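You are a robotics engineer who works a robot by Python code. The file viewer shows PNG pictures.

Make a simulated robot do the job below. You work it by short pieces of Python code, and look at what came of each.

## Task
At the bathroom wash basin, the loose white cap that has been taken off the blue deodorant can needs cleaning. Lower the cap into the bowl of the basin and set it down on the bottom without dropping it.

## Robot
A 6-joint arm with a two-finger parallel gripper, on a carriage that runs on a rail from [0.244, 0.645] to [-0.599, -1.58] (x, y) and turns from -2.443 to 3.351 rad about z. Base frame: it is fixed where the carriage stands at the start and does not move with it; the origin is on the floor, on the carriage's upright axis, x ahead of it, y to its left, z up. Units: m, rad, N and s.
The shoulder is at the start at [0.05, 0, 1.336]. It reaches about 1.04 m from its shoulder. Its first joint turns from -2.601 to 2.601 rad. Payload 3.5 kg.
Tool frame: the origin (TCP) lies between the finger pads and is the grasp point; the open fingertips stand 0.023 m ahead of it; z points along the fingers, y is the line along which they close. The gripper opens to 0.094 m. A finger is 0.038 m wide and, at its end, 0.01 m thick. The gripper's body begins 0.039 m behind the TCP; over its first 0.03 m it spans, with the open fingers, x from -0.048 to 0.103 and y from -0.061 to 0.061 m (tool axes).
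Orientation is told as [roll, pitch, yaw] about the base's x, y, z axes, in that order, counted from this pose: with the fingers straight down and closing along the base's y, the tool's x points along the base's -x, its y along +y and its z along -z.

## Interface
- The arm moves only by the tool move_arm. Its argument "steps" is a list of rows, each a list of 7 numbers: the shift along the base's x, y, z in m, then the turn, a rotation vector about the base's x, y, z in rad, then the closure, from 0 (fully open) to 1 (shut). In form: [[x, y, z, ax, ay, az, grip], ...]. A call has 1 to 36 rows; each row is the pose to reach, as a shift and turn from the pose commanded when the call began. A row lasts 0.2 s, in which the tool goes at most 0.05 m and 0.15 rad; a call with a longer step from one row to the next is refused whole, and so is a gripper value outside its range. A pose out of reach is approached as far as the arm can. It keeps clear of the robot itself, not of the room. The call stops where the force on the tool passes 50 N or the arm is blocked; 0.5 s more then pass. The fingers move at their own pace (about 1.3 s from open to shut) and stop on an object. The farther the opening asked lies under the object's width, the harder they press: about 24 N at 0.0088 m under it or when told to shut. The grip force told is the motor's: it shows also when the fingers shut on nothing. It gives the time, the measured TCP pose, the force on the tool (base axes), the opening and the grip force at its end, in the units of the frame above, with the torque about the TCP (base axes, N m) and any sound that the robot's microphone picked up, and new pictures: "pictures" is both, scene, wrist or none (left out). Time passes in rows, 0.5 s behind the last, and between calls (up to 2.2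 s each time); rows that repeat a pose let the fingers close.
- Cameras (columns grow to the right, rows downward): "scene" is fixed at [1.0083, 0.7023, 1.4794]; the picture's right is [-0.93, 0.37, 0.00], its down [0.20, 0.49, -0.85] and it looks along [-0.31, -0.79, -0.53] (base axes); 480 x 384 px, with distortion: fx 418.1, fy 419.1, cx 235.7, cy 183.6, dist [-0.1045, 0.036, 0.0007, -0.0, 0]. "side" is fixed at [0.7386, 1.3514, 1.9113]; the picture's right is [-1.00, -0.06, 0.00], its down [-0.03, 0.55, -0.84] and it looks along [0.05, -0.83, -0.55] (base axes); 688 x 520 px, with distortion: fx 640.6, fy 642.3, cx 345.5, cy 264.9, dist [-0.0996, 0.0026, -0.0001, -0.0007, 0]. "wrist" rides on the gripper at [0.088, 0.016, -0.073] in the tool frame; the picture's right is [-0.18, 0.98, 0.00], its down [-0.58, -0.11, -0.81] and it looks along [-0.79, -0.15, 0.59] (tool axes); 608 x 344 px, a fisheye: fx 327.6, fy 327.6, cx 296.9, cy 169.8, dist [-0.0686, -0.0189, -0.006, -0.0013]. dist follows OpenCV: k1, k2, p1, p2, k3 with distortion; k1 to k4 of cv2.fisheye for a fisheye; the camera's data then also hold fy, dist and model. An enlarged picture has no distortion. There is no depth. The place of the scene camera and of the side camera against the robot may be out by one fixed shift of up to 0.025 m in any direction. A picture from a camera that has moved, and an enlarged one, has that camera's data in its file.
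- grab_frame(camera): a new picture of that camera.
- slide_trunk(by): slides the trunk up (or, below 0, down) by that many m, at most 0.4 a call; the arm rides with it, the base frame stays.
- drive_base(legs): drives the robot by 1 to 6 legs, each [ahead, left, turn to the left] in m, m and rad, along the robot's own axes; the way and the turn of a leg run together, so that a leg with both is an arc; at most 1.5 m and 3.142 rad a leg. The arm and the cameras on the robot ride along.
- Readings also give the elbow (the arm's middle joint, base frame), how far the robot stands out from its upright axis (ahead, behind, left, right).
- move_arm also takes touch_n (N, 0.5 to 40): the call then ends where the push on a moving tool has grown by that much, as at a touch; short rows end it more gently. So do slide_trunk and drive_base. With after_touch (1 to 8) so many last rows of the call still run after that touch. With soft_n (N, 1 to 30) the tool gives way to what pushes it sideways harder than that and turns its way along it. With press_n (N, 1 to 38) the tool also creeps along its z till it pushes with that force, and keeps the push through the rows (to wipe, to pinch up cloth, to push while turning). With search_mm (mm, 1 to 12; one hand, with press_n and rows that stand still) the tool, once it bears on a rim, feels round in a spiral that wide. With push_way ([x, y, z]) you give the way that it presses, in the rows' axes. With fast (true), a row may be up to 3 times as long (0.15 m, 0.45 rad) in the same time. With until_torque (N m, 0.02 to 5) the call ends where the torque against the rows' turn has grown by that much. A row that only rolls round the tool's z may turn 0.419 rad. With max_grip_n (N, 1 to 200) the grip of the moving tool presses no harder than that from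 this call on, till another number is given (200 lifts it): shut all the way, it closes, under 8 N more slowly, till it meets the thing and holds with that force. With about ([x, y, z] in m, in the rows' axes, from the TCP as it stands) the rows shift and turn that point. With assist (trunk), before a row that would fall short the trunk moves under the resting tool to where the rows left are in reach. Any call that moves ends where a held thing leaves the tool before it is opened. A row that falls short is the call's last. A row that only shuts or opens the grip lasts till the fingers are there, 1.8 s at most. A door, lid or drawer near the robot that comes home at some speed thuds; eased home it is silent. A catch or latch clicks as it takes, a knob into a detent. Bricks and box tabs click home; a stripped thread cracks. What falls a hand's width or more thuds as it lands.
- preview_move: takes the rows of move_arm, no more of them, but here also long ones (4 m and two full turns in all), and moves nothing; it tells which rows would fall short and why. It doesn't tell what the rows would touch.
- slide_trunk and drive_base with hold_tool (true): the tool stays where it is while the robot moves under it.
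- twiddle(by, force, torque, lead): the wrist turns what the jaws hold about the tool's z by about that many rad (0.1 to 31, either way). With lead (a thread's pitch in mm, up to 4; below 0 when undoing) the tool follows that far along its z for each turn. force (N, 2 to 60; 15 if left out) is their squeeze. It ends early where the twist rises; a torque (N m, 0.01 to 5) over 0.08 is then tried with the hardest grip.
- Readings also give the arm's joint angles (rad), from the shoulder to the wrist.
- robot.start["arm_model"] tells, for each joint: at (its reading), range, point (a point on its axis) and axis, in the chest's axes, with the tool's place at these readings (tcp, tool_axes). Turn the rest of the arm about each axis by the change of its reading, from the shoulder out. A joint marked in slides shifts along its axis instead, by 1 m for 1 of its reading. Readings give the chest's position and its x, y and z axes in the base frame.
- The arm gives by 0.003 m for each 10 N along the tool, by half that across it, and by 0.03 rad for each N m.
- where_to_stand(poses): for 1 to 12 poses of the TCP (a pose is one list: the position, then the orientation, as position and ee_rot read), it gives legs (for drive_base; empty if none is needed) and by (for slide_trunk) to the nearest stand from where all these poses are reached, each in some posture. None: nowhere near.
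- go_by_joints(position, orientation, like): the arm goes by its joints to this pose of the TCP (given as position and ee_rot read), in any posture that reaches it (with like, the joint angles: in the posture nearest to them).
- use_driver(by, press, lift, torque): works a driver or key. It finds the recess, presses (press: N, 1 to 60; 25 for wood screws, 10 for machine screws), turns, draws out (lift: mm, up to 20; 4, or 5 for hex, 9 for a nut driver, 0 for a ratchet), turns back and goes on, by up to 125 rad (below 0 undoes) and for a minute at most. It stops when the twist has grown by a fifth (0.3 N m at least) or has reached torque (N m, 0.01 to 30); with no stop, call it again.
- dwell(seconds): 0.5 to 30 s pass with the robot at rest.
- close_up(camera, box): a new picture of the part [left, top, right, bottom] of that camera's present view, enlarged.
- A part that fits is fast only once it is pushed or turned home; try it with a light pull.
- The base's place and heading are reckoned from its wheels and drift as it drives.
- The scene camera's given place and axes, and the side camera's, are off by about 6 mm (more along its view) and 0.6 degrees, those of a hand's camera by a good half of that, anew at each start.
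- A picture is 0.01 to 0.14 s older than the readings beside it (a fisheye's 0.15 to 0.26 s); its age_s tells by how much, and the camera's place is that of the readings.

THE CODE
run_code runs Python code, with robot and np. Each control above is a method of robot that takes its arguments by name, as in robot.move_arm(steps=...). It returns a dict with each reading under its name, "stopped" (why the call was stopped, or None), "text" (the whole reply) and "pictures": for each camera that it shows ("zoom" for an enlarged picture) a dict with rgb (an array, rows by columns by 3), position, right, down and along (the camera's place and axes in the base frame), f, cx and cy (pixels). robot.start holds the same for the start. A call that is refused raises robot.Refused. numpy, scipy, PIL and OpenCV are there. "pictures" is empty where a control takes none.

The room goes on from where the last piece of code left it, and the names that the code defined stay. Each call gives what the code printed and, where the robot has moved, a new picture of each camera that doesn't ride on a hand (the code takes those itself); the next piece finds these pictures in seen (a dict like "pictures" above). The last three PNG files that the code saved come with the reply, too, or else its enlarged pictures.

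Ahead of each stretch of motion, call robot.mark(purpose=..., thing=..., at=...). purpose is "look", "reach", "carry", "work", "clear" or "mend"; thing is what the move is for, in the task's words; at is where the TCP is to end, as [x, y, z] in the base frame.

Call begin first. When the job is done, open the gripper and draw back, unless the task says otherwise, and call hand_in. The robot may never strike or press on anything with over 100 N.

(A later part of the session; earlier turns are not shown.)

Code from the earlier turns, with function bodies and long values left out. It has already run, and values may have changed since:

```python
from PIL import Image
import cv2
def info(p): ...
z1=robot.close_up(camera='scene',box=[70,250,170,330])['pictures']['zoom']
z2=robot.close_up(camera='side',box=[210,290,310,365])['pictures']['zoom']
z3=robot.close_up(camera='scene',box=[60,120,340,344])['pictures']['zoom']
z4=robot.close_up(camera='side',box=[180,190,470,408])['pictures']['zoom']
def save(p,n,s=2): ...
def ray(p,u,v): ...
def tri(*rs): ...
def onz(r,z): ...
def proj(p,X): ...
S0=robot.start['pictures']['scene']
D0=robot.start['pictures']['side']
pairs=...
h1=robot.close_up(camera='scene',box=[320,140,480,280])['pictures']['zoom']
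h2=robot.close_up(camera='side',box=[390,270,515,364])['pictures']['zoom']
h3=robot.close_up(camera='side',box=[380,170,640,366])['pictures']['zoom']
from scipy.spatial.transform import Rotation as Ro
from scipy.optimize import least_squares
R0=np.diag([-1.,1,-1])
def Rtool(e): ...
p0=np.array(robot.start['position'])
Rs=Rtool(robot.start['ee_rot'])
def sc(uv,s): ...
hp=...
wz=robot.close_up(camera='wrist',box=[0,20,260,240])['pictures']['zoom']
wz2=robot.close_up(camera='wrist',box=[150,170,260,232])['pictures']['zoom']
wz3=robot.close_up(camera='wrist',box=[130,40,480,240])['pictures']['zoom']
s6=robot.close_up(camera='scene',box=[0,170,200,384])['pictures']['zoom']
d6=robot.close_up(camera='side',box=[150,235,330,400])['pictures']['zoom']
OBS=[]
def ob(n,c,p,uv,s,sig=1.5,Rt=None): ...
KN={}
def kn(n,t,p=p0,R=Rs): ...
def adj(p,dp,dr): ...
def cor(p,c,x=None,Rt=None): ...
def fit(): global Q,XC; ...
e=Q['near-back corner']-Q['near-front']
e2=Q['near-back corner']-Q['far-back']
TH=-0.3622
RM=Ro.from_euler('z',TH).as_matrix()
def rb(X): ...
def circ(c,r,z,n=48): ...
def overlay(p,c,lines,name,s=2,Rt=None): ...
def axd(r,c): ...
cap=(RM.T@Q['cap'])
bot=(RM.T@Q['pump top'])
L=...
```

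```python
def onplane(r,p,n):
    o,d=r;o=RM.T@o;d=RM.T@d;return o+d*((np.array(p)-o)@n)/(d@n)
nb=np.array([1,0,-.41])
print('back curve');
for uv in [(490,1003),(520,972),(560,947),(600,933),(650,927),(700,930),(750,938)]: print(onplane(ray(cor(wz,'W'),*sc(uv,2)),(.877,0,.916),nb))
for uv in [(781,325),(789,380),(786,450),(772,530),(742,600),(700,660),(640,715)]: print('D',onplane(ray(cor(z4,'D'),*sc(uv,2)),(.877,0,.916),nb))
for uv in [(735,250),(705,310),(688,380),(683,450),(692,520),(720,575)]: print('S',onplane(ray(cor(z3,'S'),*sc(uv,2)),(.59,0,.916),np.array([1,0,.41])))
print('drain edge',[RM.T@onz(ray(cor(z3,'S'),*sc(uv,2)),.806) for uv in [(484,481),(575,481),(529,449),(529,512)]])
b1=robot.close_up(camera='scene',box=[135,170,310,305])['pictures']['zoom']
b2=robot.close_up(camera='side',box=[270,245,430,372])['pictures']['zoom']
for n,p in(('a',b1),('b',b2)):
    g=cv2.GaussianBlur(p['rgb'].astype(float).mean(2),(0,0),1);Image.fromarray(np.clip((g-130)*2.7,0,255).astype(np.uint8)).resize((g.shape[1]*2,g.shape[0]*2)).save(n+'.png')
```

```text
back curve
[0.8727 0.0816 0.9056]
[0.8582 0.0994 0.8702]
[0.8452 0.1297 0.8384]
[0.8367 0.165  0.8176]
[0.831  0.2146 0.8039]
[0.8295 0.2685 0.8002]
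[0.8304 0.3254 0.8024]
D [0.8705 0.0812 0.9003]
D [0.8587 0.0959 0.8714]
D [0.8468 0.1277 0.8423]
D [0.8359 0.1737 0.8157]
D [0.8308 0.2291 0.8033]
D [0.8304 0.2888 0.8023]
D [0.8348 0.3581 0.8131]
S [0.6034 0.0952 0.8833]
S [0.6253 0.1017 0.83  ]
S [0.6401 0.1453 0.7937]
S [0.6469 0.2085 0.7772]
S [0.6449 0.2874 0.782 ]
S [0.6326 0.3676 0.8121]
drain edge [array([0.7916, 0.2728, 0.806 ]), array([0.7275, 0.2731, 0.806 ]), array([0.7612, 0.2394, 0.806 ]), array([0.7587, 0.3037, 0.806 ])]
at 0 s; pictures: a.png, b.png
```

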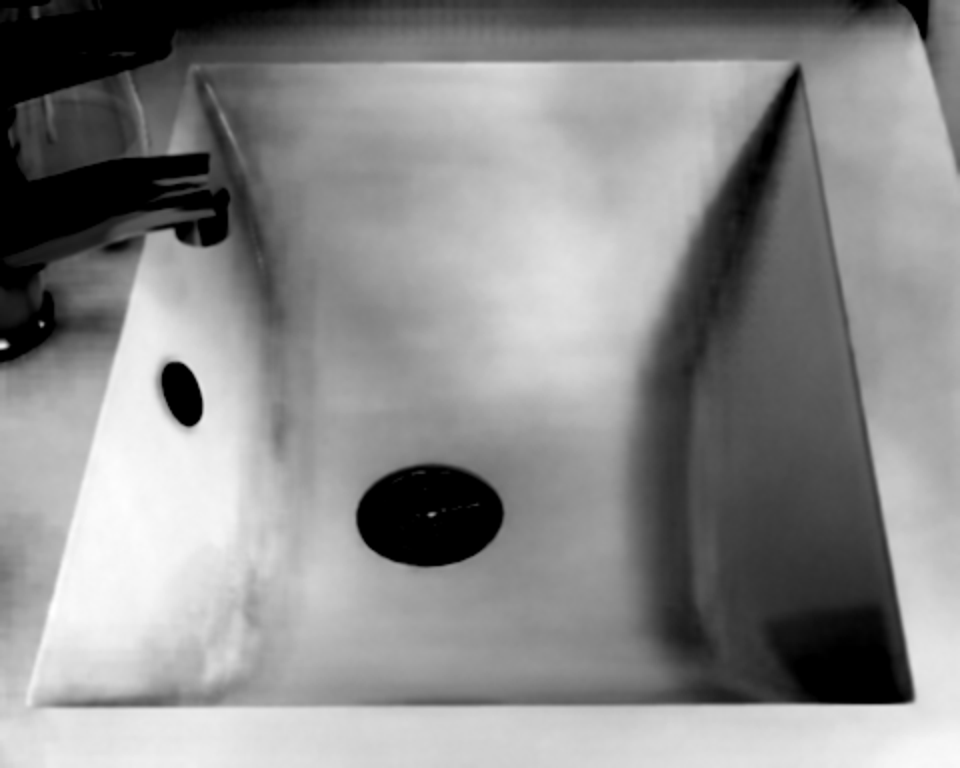

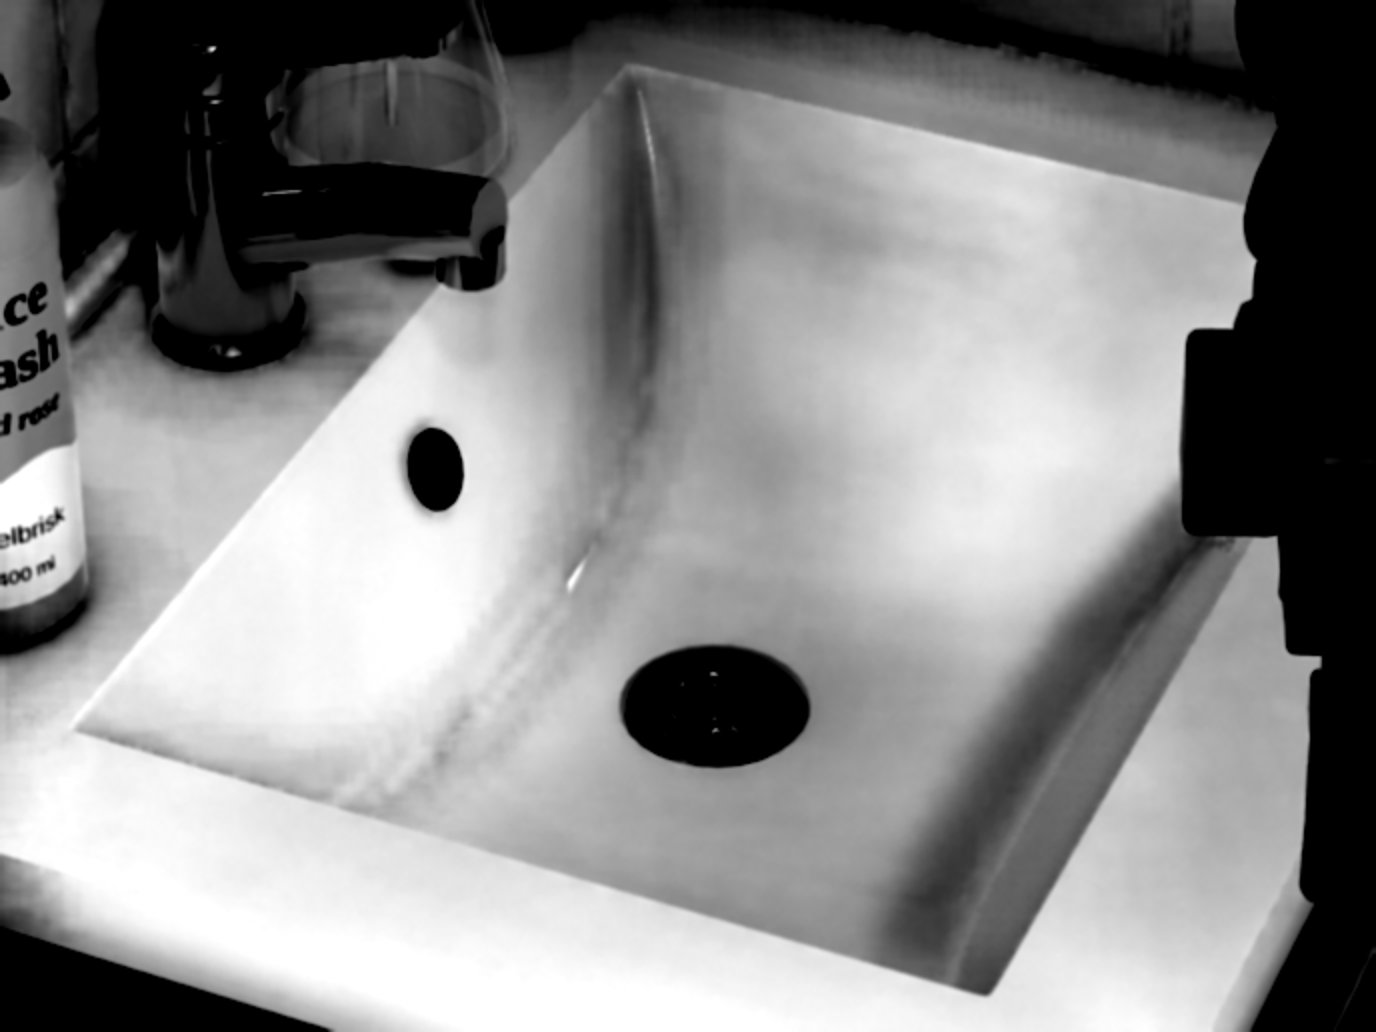

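```python
def boxpts(x,y,z,h=.006):
    g=[np.linspace(a,b,max(2,int(abs(b-a)/h)+2)) for a,b in(x,y,z)]
    G=np.stack(np.meshgrid(*g,indexing='ij'),-1);m=np.ones(G.shape[:3],bool);m[1:-1,1:-1,1:-1]=False
    return G[m]
def hand(wd):
    H={}
    for s in(1,-1):
        H['finger%+d'%s]=(np.vstack([boxpts((-.019,.019),(wd/2,wd/2+.010),(.001,.023)),boxpts((-.02,.02),(wd/2,wd/2+.013),(-.028,.001)),boxpts((-.021,.021),(wd/2,wd/2+.0145),(-.05,-.028))])*[1,s,1],0)
    H['body']=(boxpts((-.027,.027),(-.048,.048),(-.09,-.039),.008),0)
    H['box']=(boxpts((-.048,-.027),(-.017,.017),(-.084,-.046),.008),0)
    H['wrist']=(np.array([[0,0,z] for z in np.linspace(-.11,-.15,5)]),.041)
    H['joint']=(np.array([[0,0,-.172]]),.052)
    H['cam']=(np.array([[.091,.016,-.076]]),.018)
    H['strut']=(np.linspace([.03,.005,-.092],[.085,.016,-.078],6),.007)
    return H
def sdbox(P,lo,hi,r=0):
    lo=np.array(lo)+r;hi=np.array(hi)-r;q=np.maximum(lo-P,P-hi);return np.linalg.norm(np.maximum(q,0),axis=1)+np.minimum(q.max(1),0)-r
def sdcyl(P,c,r,z0,z1):
    q=np.stack([np.linalg.norm(P[:,:2]-c[:2],axis=1)-r,np.maximum(z0-P[:,2],P[:,2]-z1)],1);return np.linalg.norm(np.maximum(q,0),axis=1)+np.minimum(q.max(1),0)
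bot=np.array([.934,.433,0])
def sdbasin(P):
    dv=np.abs(P[:,1]-.276)/.2
    fl=(P[:,2]-(.806+.111*dv**3))/np.sqrt(1+(.111*3*dv**2/.2)**2)
    fr=((P[:,0]-.588)-.33*(.916-P[:,2]))*.95;bk=((.877-P[:,0])-.41*(.916-P[:,2]))*.92
    return np.maximum(sdbox(P,(.52,0,0),(1,.545,.916)),np.minimum(fl,np.minimum(fr,bk)))
ENV={'bottle':lambda P:np.minimum(sdcyl(P,bot,.029,.9,1.085),sdbox(P,(.903,.42,1.08),(.947,.453,1.132))),
'wall':lambda P:.996-P[:,0],'cistern':lambda P:np.minimum(sdbox(P,(.825,.566,.5),(1.1,.99,.985),.012),sdbox(P,(.886,.588,.9),(.968,.695,.992))),
'shelf':lambda P:sdbox(P,(.882,0,1.288),(1.1,.536,1.31)),'valve':lambda P:sdbox(P,(.935,.565,1.2),(1.1,.635,1.35)),
'tap':lambda P:sdbox(P,(.832,.248,.95),(.96,.297,1.06)),'basin':sdbasin}
def Rroom(yaw,tilt,roll=0): return Ro.from_euler('z',yaw).as_matrix()@Ro.from_euler('y',-tilt).as_matrix()@Ro.from_euler('x',roll).as_matrix()@R0
def clear(p,R,H,sh=None,skip=(),top=3):
    out=[]
    parts={k:(X@R.T+p,r) for k,(X,r) in H.items()}
    if sh is not None:
        wc=p-R[:,2]*.172;d=np.r_[np.array(sh)-wc[:2],0];d/=np.linalg.norm(d)
        parts['arm']=(wc+np.linspace(.03,.5,15)[:,None]*d,.052)
    for k,(X,r) in parts.items():
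        for e,f in ENV.items():
            if (k[:6],e) in skip: continue
            out.append((round(float(f(X).min()-r),4),k,e))
    return sorted(out)[:top]
H60=hand(.062)
def gpose(yaw,tilt,off=0,low=.005):
    R=Rroom(yaw,tilt);z=.916+low+.023*np.cos(tilt)+.019*abs(np.sin(tilt))
    return np.array([cap[0]-off*np.cos(yaw),cap[1]-off*np.sin(yaw),z]),R
res=[]
for yaw in range(-180,180,10):
    for tilt in range(-50,51,10):
        p,R=gpose(np.radians(yaw),np.radians(tilt),.012*np.sin(np.radians(tilt))+.002*np.sign(tilt))
        c=clear(p,R,H60,(.05,.3),skip={('finger','basin')})
        wc=p-R[:,2]*.172
        res.append((c[0][0],yaw,tilt,c,np.linalg.norm((RM@wc)[:2]-[.05,0]),wc))
for r in sorted(res,key=lambda r:-r[0])[:30]: print(r[1:4],round(r[4],3),r[5])
```

```text
(-180, -50, [(0.0044, 'finger+1', 'bottle'), (0.008, 'body', 'cistern'), (0.0105, 'finger-1', 'cistern')]) 0.886 [0.7836 0.51   1.0609]
(-170, -50, [(0.0041, 'finger+1', 'bottle'), (0.005, 'body', 'bottle'), (0.0123, 'finger-1', 'cistern')]) 0.874 [0.7858 0.4852 1.0609]
(-180, -40, [(0.004, 'finger+1', 'bottle'), (0.0071, 'body', 'bottle'), (0.008, 'body', 'cistern')]) 0.905 [0.8063 0.51   1.0826]
(0, 40, [(0.004, 'finger-1', 'bottle'), (0.0071, 'body', 'bottle'), (0.008, 'body', 'cistern')]) 0.905 [0.8063 0.51   1.0826]
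(-180, -30, [(0.0022, 'body', 'bottle'), (0.004, 'finger+1', 'bottle'), (0.008, 'body', 'cistern')]) 0.927 [0.8326 0.51   1.0994]
(0, 30, [(0.0022, 'body', 'bottle'), (0.004, 'finger-1', 'bottle'), (0.008, 'body', 'cistern')]) 0.927 [0.8326 0.51   1.0994]
(-10, 20, [(0.0013, 'body', 'bottle'), (0.0014, 'body', 'cistern'), (0.0025, 'finger-1', 'bottle')]) 0.959 [0.8626 0.5213 1.1107]
(170, -20, [(0.0013, 'body', 'bottle'), (0.0014, 'body', 'cistern'), (0.0016, 'cam', 'wall')]) 0.959 [0.8626 0.5213 1.1107]
(-170, -40, [(0.0012, 'body', 'bottle'), (0.0031, 'finger+1', 'bottle'), (0.0116, 'finger-1', 'cistern')]) 0.895 [0.8081 0.4891 1.0826]
(10, 40, [(0.0012, 'body', 'bottle'), (0.0031, 'finger-1', 'bottle'), (0.0116, 'finger+1', 'cistern')]) 0.895 [0.8081 0.4891 1.0826]
(70, -10, [(0.0007, 'box', 'cistern'), (0.0024, 'cam', 'bottle'), (0.0058, 'joint', 'wall')]) 1.034 [0.9382 0.5419 1.1163]
(60, -10, [(0.0005, 'joint', 'wall'), (0.0016, 'box', 'cistern'), (0.0019, 'body', 'cistern')]) 1.037 [0.9435 0.5394 1.1163]
(-170, -30, [(0.0001, 'body', 'bottle'), (0.0026, 'finger+1', 'bottle'), (0.011, 'finger-1', 'cistern')]) 0.92 [0.834  0.4937 1.0994]
(10, 20, [(0.0001, 'body', 'bottle'), (0.0026, 'finger-1', 'bottle'), (0.009, 'joint', 'bottle')]) 0.947 [0.8626 0.4987 1.1107]
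(10, 30, [(0.0001, 'body', 'bottle'), (0.0026, 'finger-1', 'bottle'), (0.011, 'finger+1', 'cistern')]) 0.92 [0.834  0.4937 1.0994]
(0, 10, [(-0.0, 'body', 'bottle'), (0.0025, 'finger-1', 'bottle'), (0.0059, 'joint', 'bottle')]) 0.979 [0.8926 0.51   1.1163]
(0, 20, [(0.0, 'body', 'bottle'), (0.0027, 'finger-1', 'bottle'), (0.0083, 'body', 'cistern')]) 0.952 [0.8616 0.51   1.1107]
(10, 10, [(0.0, 'joint', 'bottle'), (0.0001, 'body', 'bottle'), (0.0026, 'finger-1', 'bottle')]) 0.976 [0.8931 0.5041 1.1163]
(-10, 30, [(-0.0001, 'body', 'cistern'), (0.0033, 'finger+1', 'cistern'), (0.0034, 'finger-1', 'bottle')]) 0.937 [0.834  0.5263 1.0994]
(170, -30, [(-0.0001, 'body', 'cistern'), (0.0033, 'finger-1', 'cistern'), (0.0034, 'finger+1', 'bottle')]) 0.937 [0.834  0.5263 1.0994]
(-50, 10, [(-0.0006, 'body', 'cistern'), (0.003, 'cam', 'cistern'), (0.0037, 'finger+1', 'cistern')]) 1.002 [0.9047 0.536  1.1163]
(-110, 10, [(-0.0007, 'cam', 'cistern'), (-0.0002, 'cam', 'wall'), (0.0058, 'joint', 'wall')]) 1.034 [0.9382 0.5419 1.1163]
(-20, 10, [(-0.001, 'body', 'bottle'), (0.0007, 'body', 'cistern'), (0.0022, 'finger-1', 'bottle')]) 0.986 [0.8947 0.5216 1.1163]
(-30, 10, [(-0.0011, 'body', 'cistern'), (0.0017, 'finger+1', 'cistern'), (0.003, 'cam', 'cistern')]) 0.991 [0.8972 0.527  1.1163]
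(-40, 10, [(-0.0015, 'body', 'cistern'), (0.0019, 'finger+1', 'cistern'), (0.003, 'cam', 'cistern')]) 0.997 [0.9005 0.5318 1.1163]
(-90, 0, [(-0.0017, 'arm', 'bottle'), (0.0001, 'box', 'bottle'), (0.005, 'joint', 'bottle')]) 1.008 [0.9266 0.51   1.116 ]
(-80, 0, [(-0.0017, 'arm', 'bottle'), (0.0002, 'box', 'bottle'), (0.005, 'joint', 'bottle')]) 1.008 [0.9266 0.51   1.116 ]
(-50, 0, [(-0.0017, 'arm', 'bottle'), (0.0021, 'box', 'bottle'), (0.005, 'joint', 'bottle')]) 1.008 [0.9266 0.51   1.116 ]
(-40, 0, [(-0.0017, 'arm', 'bottle'), (-0.0001, 'body', 'bottle'), (0.005, 'joint', 'bottle')]) 1.008 [0.9266 0.51   1.116 ]
(0, 0, [(-0.0017, 'arm', 'bottle'), (0.0002, 'body', 'bottle'), (0.0026, 'finger-1', 'bottle')]) 1.008 [0.9266 0.51   1.116 ]
at 0 s; pictures: none, as the robot has not moved
```

```python
wc=p0-Rs[:,2]*.172;a=np.array([.8287,.5597,0]);b=np.array([-.5597,.8287,0]);zz=np.array([0,0,1.])
def ring(c,e1,e2,r):
    t=np.linspace(0,2*np.pi,48)[:,None];return c+r*(np.cos(t)*e1+np.sin(t)*e2)
def rect(c,e1,e2,r1,r2): return np.array([c+i*r1*e1+j*r2*e2 for i,j in[(1,1),(1,-1),(-1,-1),(-1,1),(1,1)]])
L=[ring(wc,a,zz,.036),ring(wc+.04*b,a,zz,.02),ring(wc-.032*b,a,zz,.036),ring(wc-.095*a,b,zz,.043),rect(wc-.255*a,b,zz,.04,.04),rect(wc-.055*zz,a,b,.032,.032),ring(wc-.075*zz,a,b,.035)]
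overlay(h3,'D',L,'a',2)
h4=robot.close_up(camera='scene',box=[330,30,480,190])['pictures']['zoom'];overlay(h4,'S',L,'b',2)
```

```text
at 0 s; pictures: a.png, b.png
```

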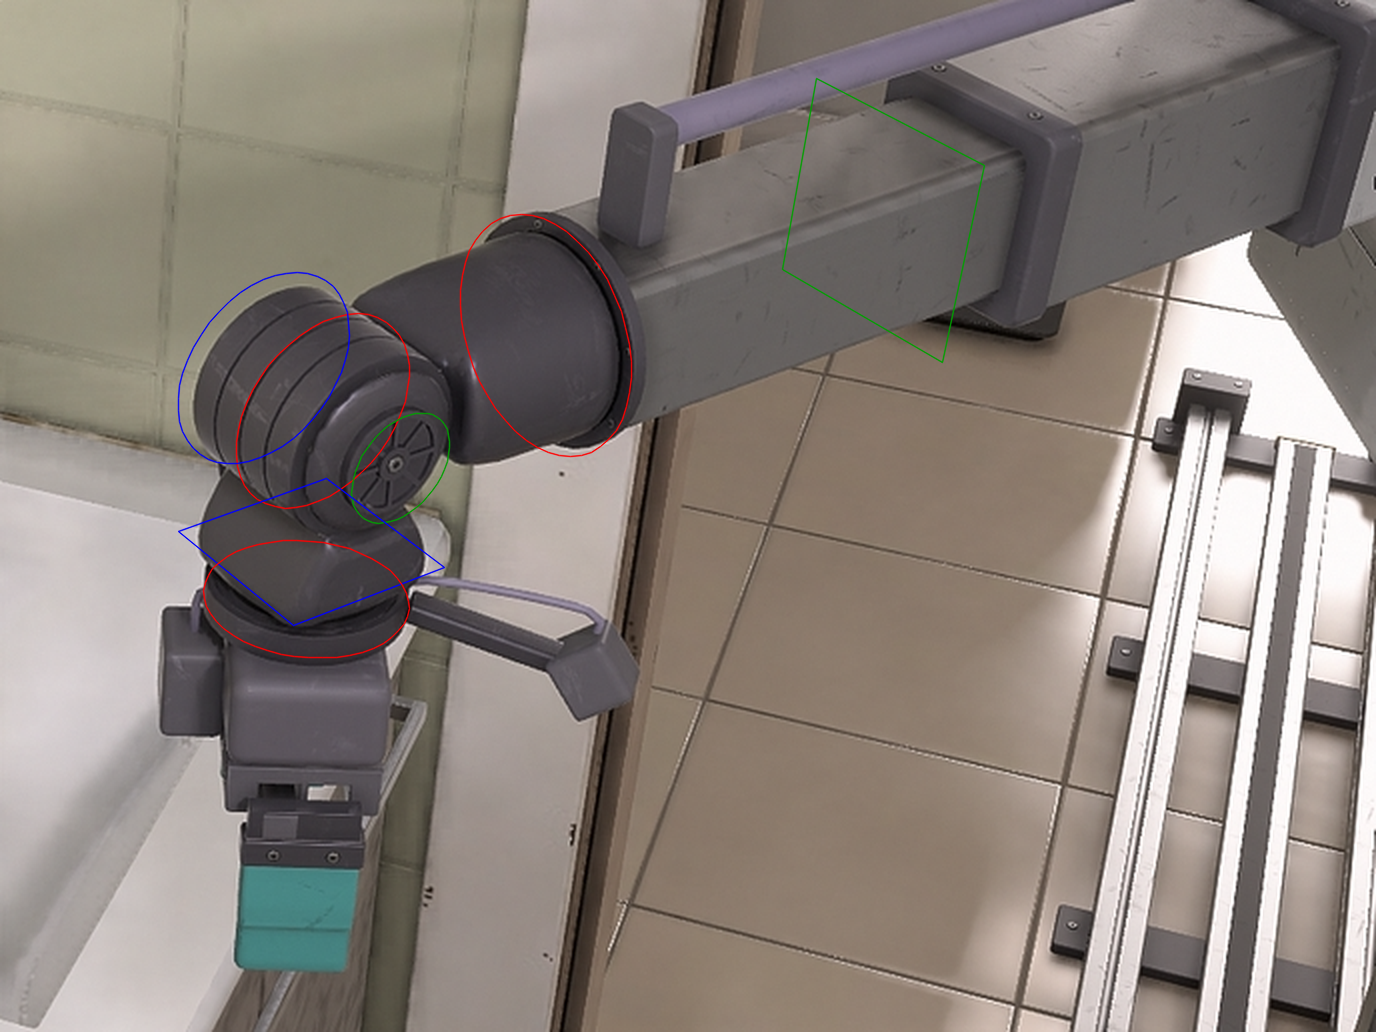

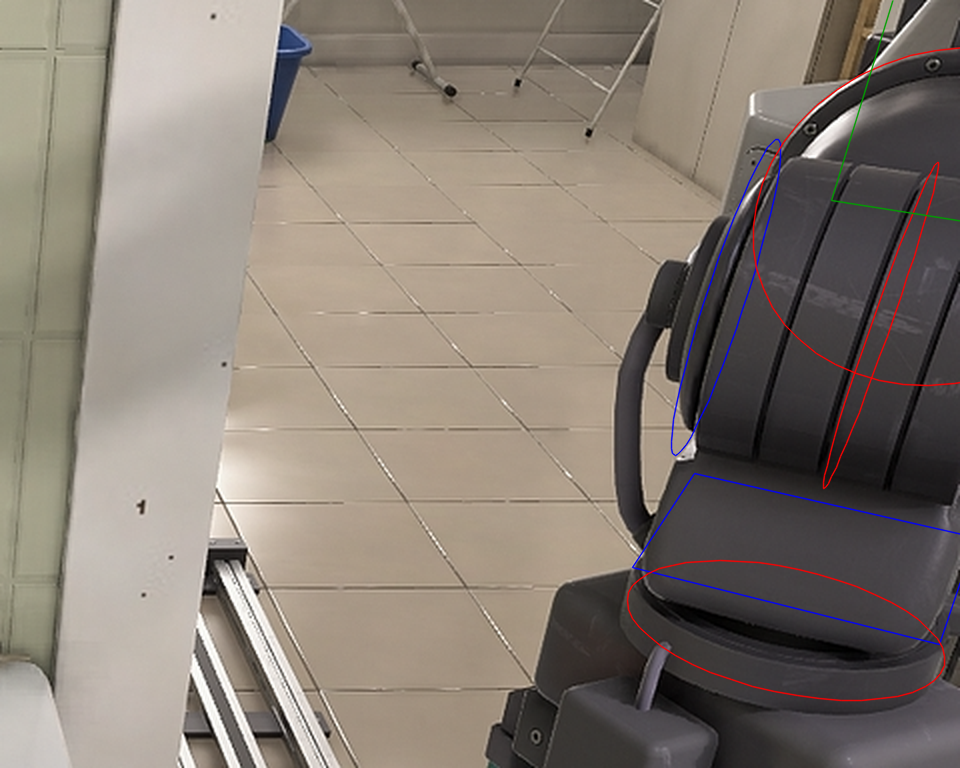

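```python
_h=hand
def hand(wd):
    H=_h(wd);H['joint']=(H['joint'][0],.045);H['wrist']=(H['wrist'][0],.039);return H
def clear(p,R,H,sh=None,skip=(),top=3):
    out=[]
    parts={k:(X@R.T+p,r) for k,(X,r) in H.items()}
    if sh is not None:
        wc=p-R[:,2]*.172;d=np.r_[np.array(sh)-wc[:2],0];d/=np.linalg.norm(d)
        parts['arm']=(wc+np.linspace(.03,.5,15)[:,None]*d,.044)
    for k,(X,r) in parts.items():
        for e,f in ENV.items():
            if (k[:6],e) in skip: continue
            out.append((round(float(f(X).min()-r),4),k,e))
    return sorted(out)[:top]
H60=hand(.062)
import itertools,time
t=time.time();res=[]
for yaw,tilt,roll,off in itertools.product(range(-90,1,10),(0,5,10,15,20,25),(0,-5,-10),(0.004,0.008)):
    p,R=gpose(np.radians(yaw),np.radians(tilt),off,.009);R=Rroom(*np.radians([yaw,tilt,roll]))
    c=clear(p,R,H60,(.05,.45),skip={('finger','basin')})
    wc=p-R[:,2]*.172
    res.append((c[0][0],yaw,tilt,roll,off,c,wc))
for ro in(0,-5,-10):
  for r in sorted([r for r in res if r[3]==ro],key=lambda r:-r[0])[:8]: print(r[1:])
print(time.time()-t)
H58=hand(.058)
for yaw,tilt in itertools.product((-180,-177,-174),(-35,-40,-45,-50)):
    p,R=gpose(np.radians(yaw),np.radians(tilt),-.012,.005)
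    wc=p-R[:,2]*.172
    print(yaw,tilt,clear(p,R,H58,(.047,.018),skip={('finger','basin')},top=4),np.linalg.norm((RM@wc)[:2]-[.05,0]).round(3),clear(p+np.array([.70-cap[0],.276-cap[1],-.11]),R,H58,(.047,.018),skip={('finger','basin')},top=2))
```

```text
(-80, 0, 0, 0.008, [(0.0082, 'box', 'bottle'), (0.014, 'cam', 'cistern'), (0.0168, 'body', 'cistern')], array([0.9252, 0.5179, 1.12  ]))
(-90, 0, 0, 0.008, [(0.0081, 'box', 'bottle'), (0.014, 'cam', 'cistern'), (0.0173, 'wrist', 'bottle')], array([0.9266, 0.518 , 1.12  ]))
(-90, 5, 0, 0.004, [(0.0073, 'cam', 'cistern'), (0.0083, 'box', 'bottle'), (0.0209, 'strut', 'cistern')], array([0.9266, 0.529 , 1.1209]))
(-90, 5, 0, 0.008, [(0.0073, 'cam', 'cistern'), (0.0123, 'box', 'bottle'), (0.0205, 'body', 'cistern')], array([0.9266, 0.533 , 1.1209]))
(-80, 5, 0, 0.004, [(0.0073, 'cam', 'cistern'), (0.0084, 'box', 'bottle'), (0.017, 'body', 'cistern')], array([0.9233, 0.5287, 1.1209]))
(-80, 5, 0, 0.008, [(0.0073, 'cam', 'cistern'), (0.0124, 'box', 'bottle'), (0.0136, 'body', 'cistern')], array([0.9226, 0.5326, 1.1209]))
(-70, 5, 0, 0.008, [(0.0073, 'cam', 'cistern'), (0.0084, 'body', 'cistern'), (0.0101, 'box', 'bottle')], array([0.9187, 0.5316, 1.1209]))
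(-70, 5, 0, 0.004, [(0.0061, 'box', 'bottle'), (0.0073, 'cam', 'cistern'), (0.0114, 'body', 'cistern')], array([0.9201, 0.5278, 1.1209]))
(-80, 0, -5, 0.008, [(0.0081, 'box', 'bottle'), (0.0111, 'joint', 'wall'), (0.0113, 'body', 'wall')], array([0.9399, 0.5205, 1.1193]))
(-90, 0, -5, 0.008, [(0.008, 'box', 'bottle'), (0.0095, 'joint', 'wall'), (0.0123, 'cam', 'cistern')], array([0.9415, 0.518 , 1.1193]))
(-70, 0, -5, 0.008, [(0.0065, 'box', 'bottle'), (0.0081, 'body', 'cistern'), (0.0106, 'body', 'wall')], array([0.9379, 0.5226, 1.1193]))
(-90, 5, -5, 0.004, [(0.0057, 'cam', 'cistern'), (0.0081, 'box', 'bottle'), (0.0095, 'joint', 'wall')], array([0.9415, 0.5289, 1.1203]))
(-90, 5, -5, 0.008, [(0.0057, 'cam', 'cistern'), (0.0095, 'joint', 'wall'), (0.0121, 'box', 'bottle')], array([0.9415, 0.5329, 1.1203]))
(-80, 5, -5, 0.004, [(0.0057, 'cam', 'cistern'), (0.0084, 'box', 'bottle'), (0.0119, 'body', 'wall')], array([0.938 , 0.5312, 1.1203]))
(-80, 5, -5, 0.008, [(0.0057, 'cam', 'cistern'), (0.0115, 'body', 'cistern'), (0.0124, 'box', 'bottle')], array([0.9373, 0.5352, 1.1203]))
(-70, 5, -5, 0.004, [(0.0057, 'cam', 'cistern'), (0.0068, 'box', 'bottle'), (0.0086, 'body', 'cistern')], array([0.9342, 0.5329, 1.1203]))
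(-70, 5, -10, 0.008, [(0.0029, 'body', 'cistern'), (0.0034, 'cam', 'cistern'), (0.0042, 'joint', 'wall')], array([0.9468, 0.5416, 1.1183]))
(0, 0, -10, 0.004, [(0.0029, 'body', 'cistern'), (0.0037, 'finger-1', 'bottle'), (0.0053, 'finger+1', 'cistern')], array([0.9226, 0.5398, 1.1174]))
(0, 0, -10, 0.008, [(0.0029, 'body', 'cistern'), (0.0037, 'finger-1', 'bottle'), (0.0053, 'finger+1', 'cistern')], array([0.9186, 0.5398, 1.1174]))
(-70, 5, -10, 0.004, [(0.0028, 'joint', 'wall'), (0.0034, 'cam', 'cistern'), (0.0049, 'body', 'wall')], array([0.9482, 0.5378, 1.1183]))
(0, 5, -10, 0.004, [(0.0026, 'body', 'cistern'), (0.0037, 'finger-1', 'bottle'), (0.0052, 'finger+1', 'cistern')], array([0.9078, 0.5398, 1.1183]))
(0, 5, -10, 0.008, [(0.0026, 'body', 'cistern'), (0.0036, 'finger-1', 'bottle'), (0.0052, 'finger+1', 'cistern')], array([0.9038, 0.5398, 1.1183]))
(0, 10, -10, 0.004, [(0.0023, 'body', 'cistern'), (0.0036, 'finger-1', 'bottle'), (0.005, 'finger+1', 'cistern')], array([0.8931, 0.5398, 1.1178]))
(0, 10, -10, 0.008, [(0.0023, 'body', 'cistern'), (0.0036, 'finger-1', 'bottle'), (0.005, 'finger+1', 'cistern')], array([0.8891, 0.5398, 1.1178]))
0.8308959007263184
-180 -35 [(0.006, 'body', 'bottle'), (0.0061, 'finger+1', 'bottle'), (0.008, 'body', 'cistern'), (0.0125, 'finger-1', 'cistern')] 0.913 [(-0.005, 'wrist', 'basin'), (0.0012, 'box', 'basin')]
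-180 -40 [(0.0061, 'finger+1', 'bottle'), (0.008, 'body', 'cistern'), (0.0085, 'body', 'bottle'), (0.0125, 'finger-1', 'cistern')] 0.903 [(-0.0146, 'wrist', 'basin'), (-0.0043, 'box', 'basin')]
-180 -45 [(0.0063, 'finger+1', 'bottle'), (0.008, 'body', 'cistern'), (0.0112, 'body', 'bottle'), (0.0125, 'finger-1', 'cistern')] 0.894 [(-0.0224, 'wrist', 'basin'), (-0.0093, 'box', 'basin')]
-180 -50 [(0.0065, 'finger+1', 'bottle'), (0.008, 'body', 'cistern'), (0.0125, 'finger-1', 'cistern'), (0.0141, 'body', 'bottle')] 0.885 [(-0.0311, 'wrist', 'basin'), (-0.0138, 'box', 'basin')]
-177 -35 [(0.0042, 'body', 'bottle'), (0.0063, 'finger+1', 'bottle'), (0.0106, 'body', 'cistern'), (0.0138, 'finger-1', 'cistern')] 0.91 [(-0.0049, 'wrist', 'basin'), (0.0005, 'box', 'basin')]
-177 -40 [(0.0063, 'body', 'bottle'), (0.0063, 'finger+1', 'bottle'), (0.0105, 'body', 'cistern'), (0.0139, 'finger-1', 'cistern')] 0.9 [(-0.0146, 'wrist', 'basin'), (-0.005, 'box', 'basin')]
-177 -45 [(0.0063, 'finger+1', 'bottle'), (0.0088, 'body', 'bottle'), (0.0104, 'body', 'cistern'), (0.0139, 'finger-1', 'cistern')] 0.89 [(-0.0224, 'wrist', 'basin'), (-0.01, 'box', 'basin')]
-177 -50 [(0.0063, 'finger+1', 'bottle'), (0.0104, 'body', 'cistern'), (0.0114, 'body', 'bottle'), (0.014, 'finger-1', 'cistern')] 0.881 [(-0.0311, 'wrist', 'basin'), (-0.0145, 'box', 'basin')]
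-174 -35 [(0.0025, 'body', 'bottle'), (0.0063, 'finger+1', 'bottle'), (0.0131, 'body', 'cistern'), (0.0137, 'finger-1', 'cistern')] 0.908 [(-0.0046, 'wrist', 'basin'), (0.0001, 'box', 'basin')]
-174 -40 [(0.0043, 'body', 'bottle'), (0.0063, 'finger+1', 'bottle'), (0.013, 'body', 'cistern'), (0.0138, 'finger-1', 'cistern')] 0.897 [(-0.0146, 'wrist', 'basin'), (-0.0054, 'box', 'basin')]
-174 -45 [(0.0063, 'finger+1', 'bottle'), (0.0064, 'body', 'bottle'), (0.0128, 'body', 'cistern'), (0.014, 'finger-1', 'cistern')] 0.887 [(-0.0224, 'wrist', 'basin'), (-0.0104, 'box', 'basin')]
-174 -50 [(0.0064, 'finger+1', 'bottle'), (0.0088, 'body', 'bottle'), (0.0129, 'body', 'cistern'), (0.0141, 'finger-1', 'cistern')] 0.878 [(-0.0311, 'wrist', 'basin'), (-0.0149, 'box', 'basin')]
at 0 s; pictures: none, as the robot has not moved
```

```python
def eul(Rb): return Ro.from_matrix(Rb@R0.T).as_euler('xyz')
def pose(p,R): return [float(x) for x in np.r_[RM@p,eul(RM@R)]]
pg,Rg=gpose(np.radians(-86),np.radians(3),.006,.009)
pp=pg+np.array([.70-cap[0],.276-cap[1],-.11])
print(pose(pg,Rg),pose(pp,Rg),clear(pg,Rg,hand(.068),(.045,.5),top=6),clear(pp,Rg,hand(.068),(.045,.5),top=6))
print(robot.where_to_stand(poses=[pose(pg,Rg),pose(pp,Rg)])['text'])
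f1=robot.close_up(camera='wrist',box=[0,0,608,120])['pictures']['zoom'];print(info(f1))
L=[rb(circ((0,v),.27,0.05)) for v in (0.25,.52)]
overlay(D0,'D',[rb(circ((0,0),.25,.15)),rb(circ((0,.52),.25,.15))],'a',2);save(f1,'b',2)
print([RM.T@onz(ray(cor(wz,'W'),*sc(uv,2)),z) for uv,z in [((1100,0),0),((1215,55),0),((1210,375),.43),((1020,700),.43),((565,0),0)]])
```

```text
[1.0488697713915798, 0.15432470712657606, 0.9489628624679711, 0.0, -0.05235987755982996, -1.863183156715123] [0.7541088499116373, 0.015805702766964205, 0.8389628624679711, 0.0, -0.05235987755982996, -1.863183156715123] [(0.0088, 'box', 'bottle'), (0.009, 'finger+1', 'basin'), (0.009, 'finger-1', 'basin'), (0.0101, 'cam', 'cistern'), (0.0201, 'finger+1', 'wall'), (0.0202, 'body', 'wall')] [(0.0087, 'finger+1', 'basin'), (0.0089, 'finger-1', 'basin'), (0.0462, 'body', 'basin'), (0.0507, 'arm', 'basin'), (0.0642, 'cam', 'basin'), (0.0769, 'wrist', 'basin')]
legs: None
by: None
{'position': array([0.5503, 0.4131, 1.2366]), 'right': array([0.1851, 0.9827, 0.0016]), 'down': array([ 0.5815, -0.1108,  0.806 ]), 'along': array([ 0.7922, -0.1482, -0.5919]), 'f': 141.7, 'cx': 303.8, 'cy': 303.8, 'age_s': 0.221}
[array([0.1145, 0.6232, 0.    ]), array([0.1174, 0.7624, 0.    ]), array([0.3389, 0.766 , 0.43  ]), array([0.6517, 0.6263, 0.43  ]), array([0.2194, 0.038 , 0.    ])]
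at 0 s; pictures: scene, side, a.png, b.png
```

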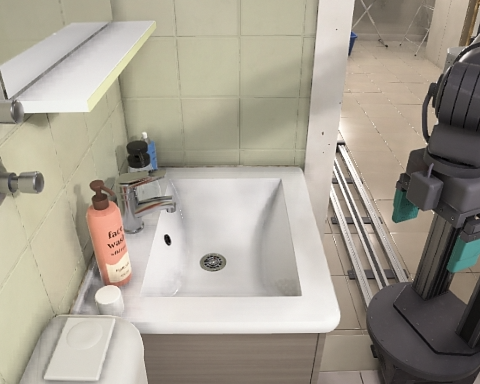

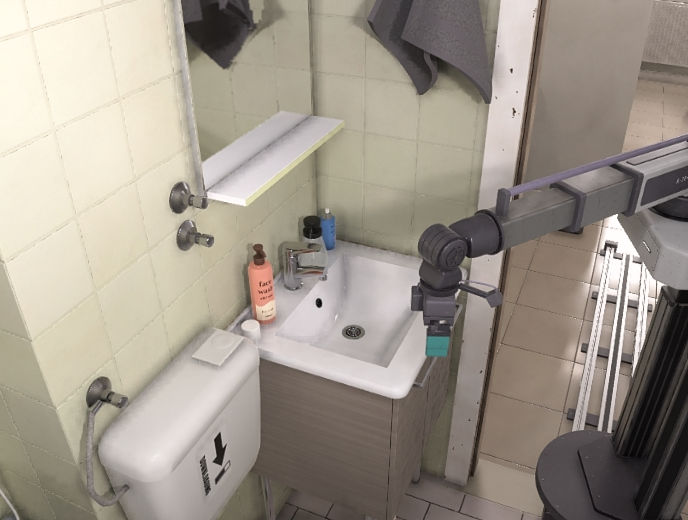

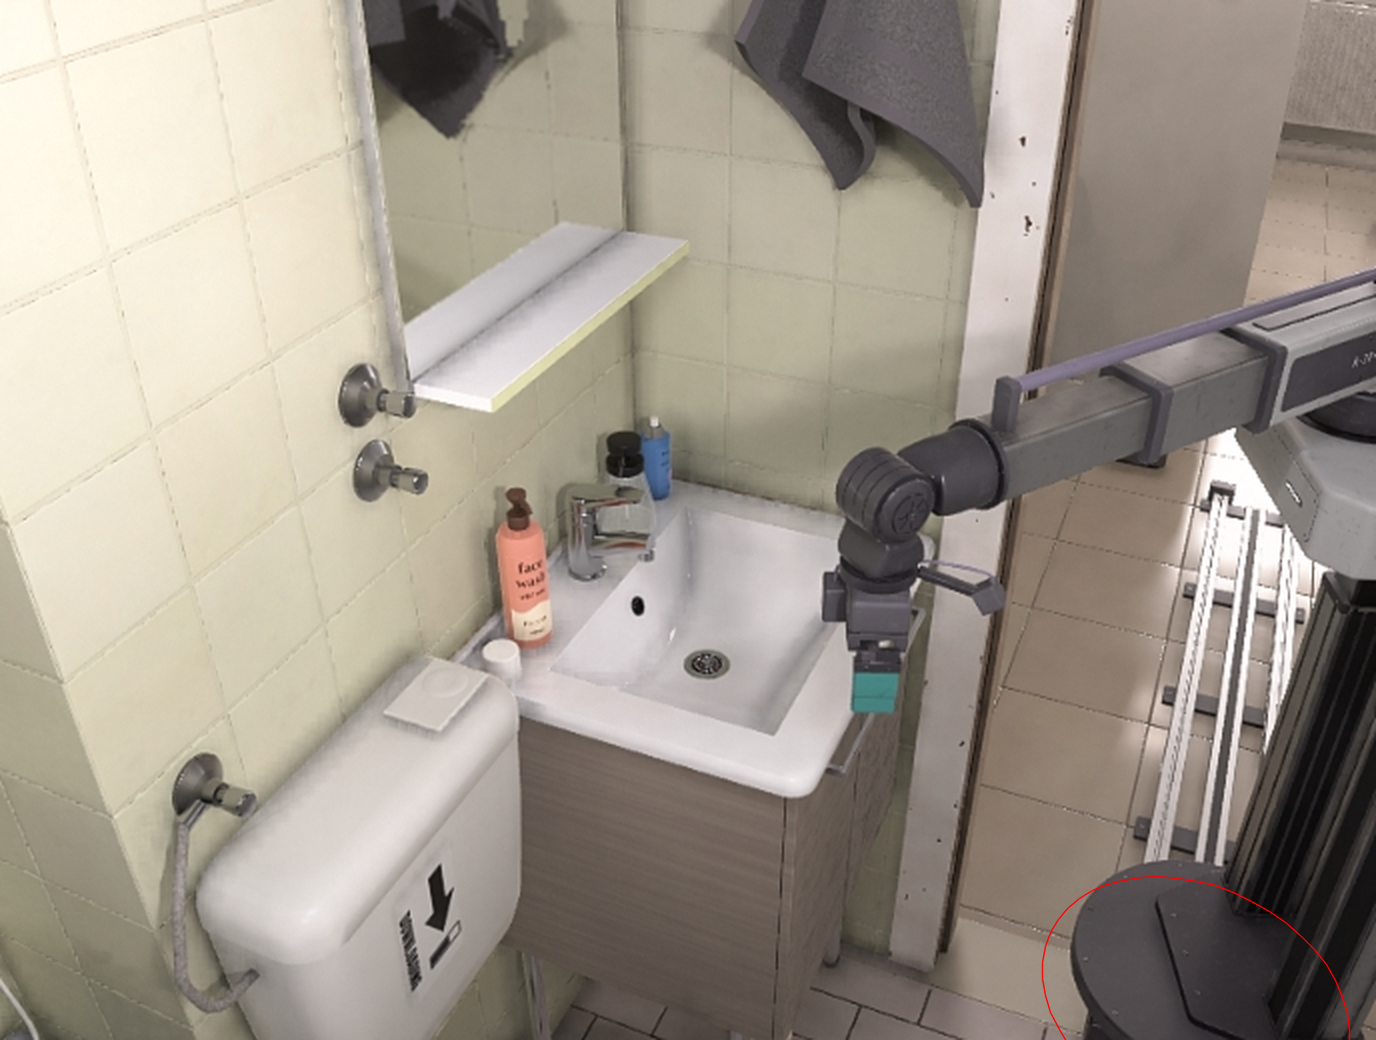

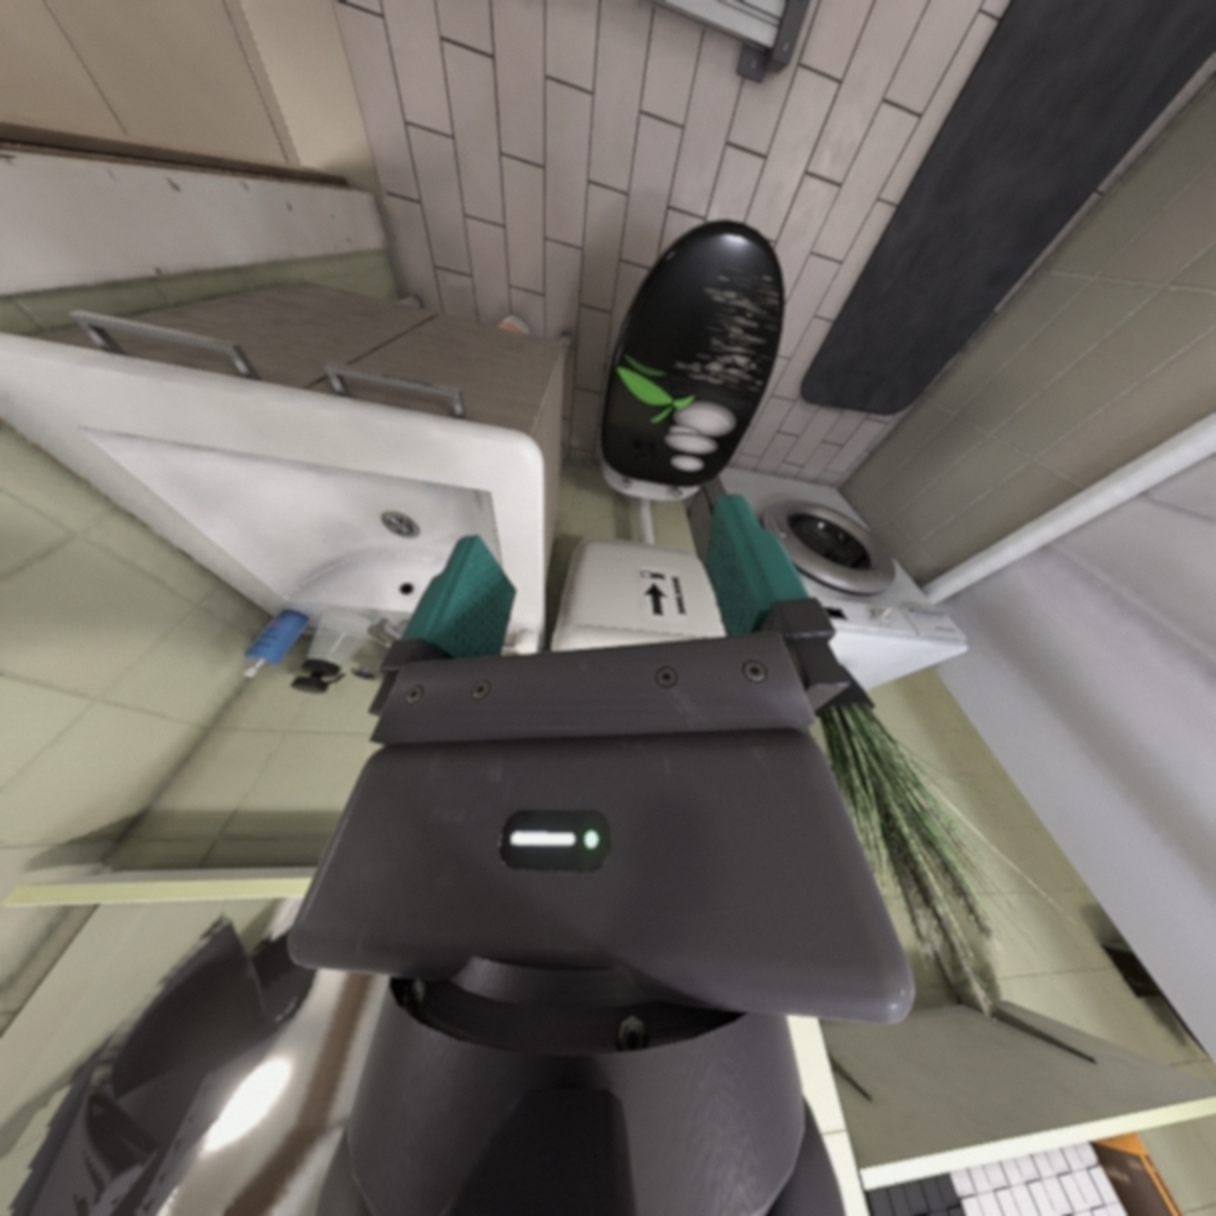

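```python
for ro in (0,2,4,6,8,12):
    R=Rroom(*np.radians([-86,3,ro])); print(ro,pg-R[:,2]*.172,robot.where_to_stand(poses=[pose(pg,R)])['text'].replace('\n',' '))
print(robot.where_to_stand(poses=[pose(pp,Rg)])['text'])
print(robot.preview_move(steps=[[*(a*d),0,0,0,0] for d in (.15,.16,.165,.17,.175,.178,.182,.19)])['text'])
print(robot.preview_move(steps=[[0,0,-d,0,0,0,0] for d in (.01,.02,.04,.06,.1,.2,.33)])['text'])
```

```text
0 [0.9255 0.5249 1.1207] legs: None by: None
2 [0.9195 0.5245 1.1206] legs: None by: None
4 [0.9135 0.5241 1.1203] legs: None by: None
6 [0.9076 0.5236 1.1198] legs: None by: None
8 [0.9016 0.5232 1.1191] legs: None by: None
12 [0.8898 0.5222 1.117 ] legs: None by: None
legs: None
by: None
would fall short: row 4, 5, 6, 7, 8 (row 4: joint 2, 3 at its end (1 is at the shoulder); short by 0.007 m and 0.0 rad; no clear posture reaches the last pose from here; with assist the robot looks for a place from which the rows are in reach)
would fall short: row 1, 2, 3, 4, 5, 6, 7 (row 1: the arm can't take that pose from this posture; short by 0.01 m and 0.0 rad; no clear posture reaches the last pose from here; with assist the robot looks for a place from which the rows are in reach)
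at 0 s; pictures: scene, side
```

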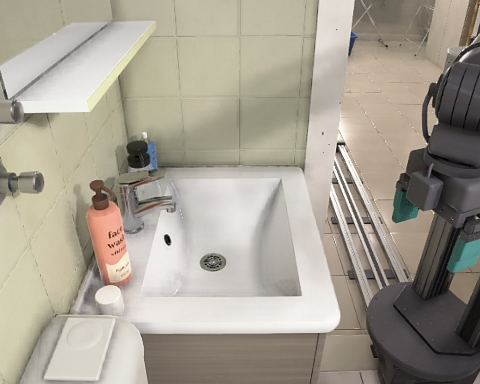

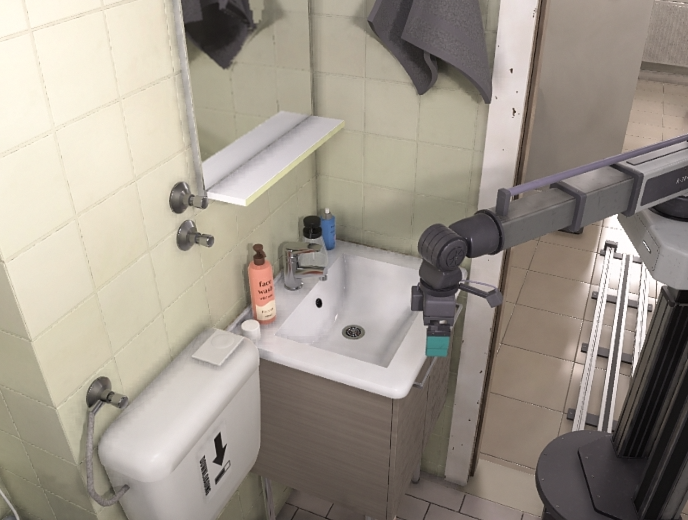

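```python
print(robot.preview_move(steps=[[*(a*.2),0,0,0,0]])['text'])
th=-.66;d=.53
ang=np.pi/2+TH-th/2;ln=d/(np.sin(th/2)/(th/2))
end=RM@np.array([0,d,0])+Ro.from_euler('z',th).as_matrix()@p0
print(RM.T@end)
robot.mark(purpose='reach',thing='loose white cap',at=[float(x) for x in RM@pg])
r=robot.drive_base(legs=[[float(ln*np.cos(ang)),float(ln*np.sin(ang)),th]])
print(r['text']);print(RM.T@np.array(r['position']),RM.T@np.array(r['chest position']))
```

```text
would fall short: row 1 (row 1: joint 2, 3 at its end (1 is at the shoulder); short by 0.037 m and 0.0 rad; no clear posture reaches the last pose from here; with assist the robot looks for a place from which the rows are in reach)
[0.727  0.7231 1.1652]
time: 3.2
position: [0.9336, 0.4112, 1.1643]
ee_rot: [-0.001, 0.0, -0.667]
ft_force: [0.1, -1.4, 0.3]
moment: [0.02, 0.02, 0.02]
width: 0.094
grasp_force: 0.0
joint angles: [-0.593, 0.0, 0.138, 0.173, 0.0, -1.571, 0.593]
elbow: [0.8352, 0.4196, 1.3364]
trunk travel left (down, up): [-0.861, 0.109]
robot x, y, heading: [0.1891, 0.4966, -0.669]
stands out: [0.847, 0.228, 0.458, 2.353]
chest position: [0.1878, 0.4942, 1.3365]
chest axes: [[0.7852, -0.6193, -0.0002], [0.6193, 0.7852, 0.0004], [-0.0001, -0.0005, 1.0]]
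[0.7273 0.7153 1.1643] [0.0005 0.5287 1.3365]
at 3 s; pictures: scene, side
```

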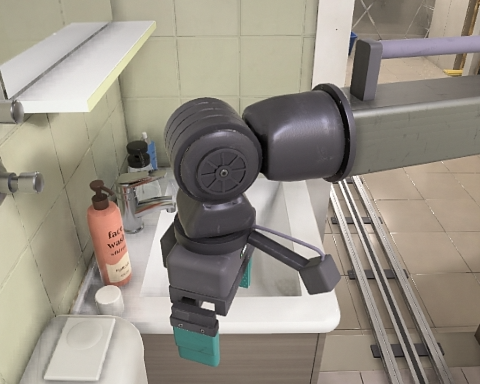

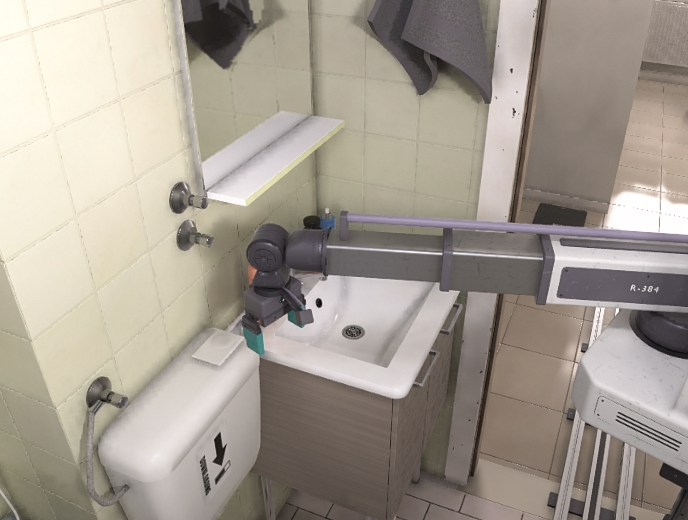

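```python
p1=np.array(r['position']);R1=Rtool(r['ee_rot'])
def fing(p,R,wd):
    L=[]
    for s in(1,-1):
        L.append(np.array([[x,s*(wd/2+y),.023] for x,y in[(-.019,0),(.019,0),(.019,.01),(-.019,.01),(-.019,0)]])@R.T+p)
    return L
LE=[rb(circ(cap,.0225,.916)),rb(circ(cap,.0225,.951)),rb(circ(bot,.029,.916)),rb(circ(bot,.029,1.07)),rb(circ((.76,.272),.032,.806)),np.array([Q[k] for k in('near-back corner','near-front','far-front','far-back','near-back corner')])]
W1=robot.grab_frame(camera='wrist')['pictures']['wrist']
uv=proj(W1,Q['cap'])[0];print(uv)
w1=robot.close_up(camera='wrist',box=[int(uv[0]-130),int(uv[1]-80),int(uv[0]+130),int(uv[1]+80)])['pictures']['zoom']
overlay(w1,'W',LE+fing(p1,R1,.094),'a',2,R1)
s1=robot.close_up(camera='scene',box=[150,270,270,375])['pictures']['zoom'];overlay(s1,'S',fing(p1,R1,.094),'b',2)
d1=robot.close_up(camera='side',box=[225,285,325,360])['pictures']['zoom'];overlay(d1,'D',fing(p1,R1,.094),'c',2)
```

```text
[235.2729 158.4116]
at 3 s; pictures: a.png, b.png, c.png
```

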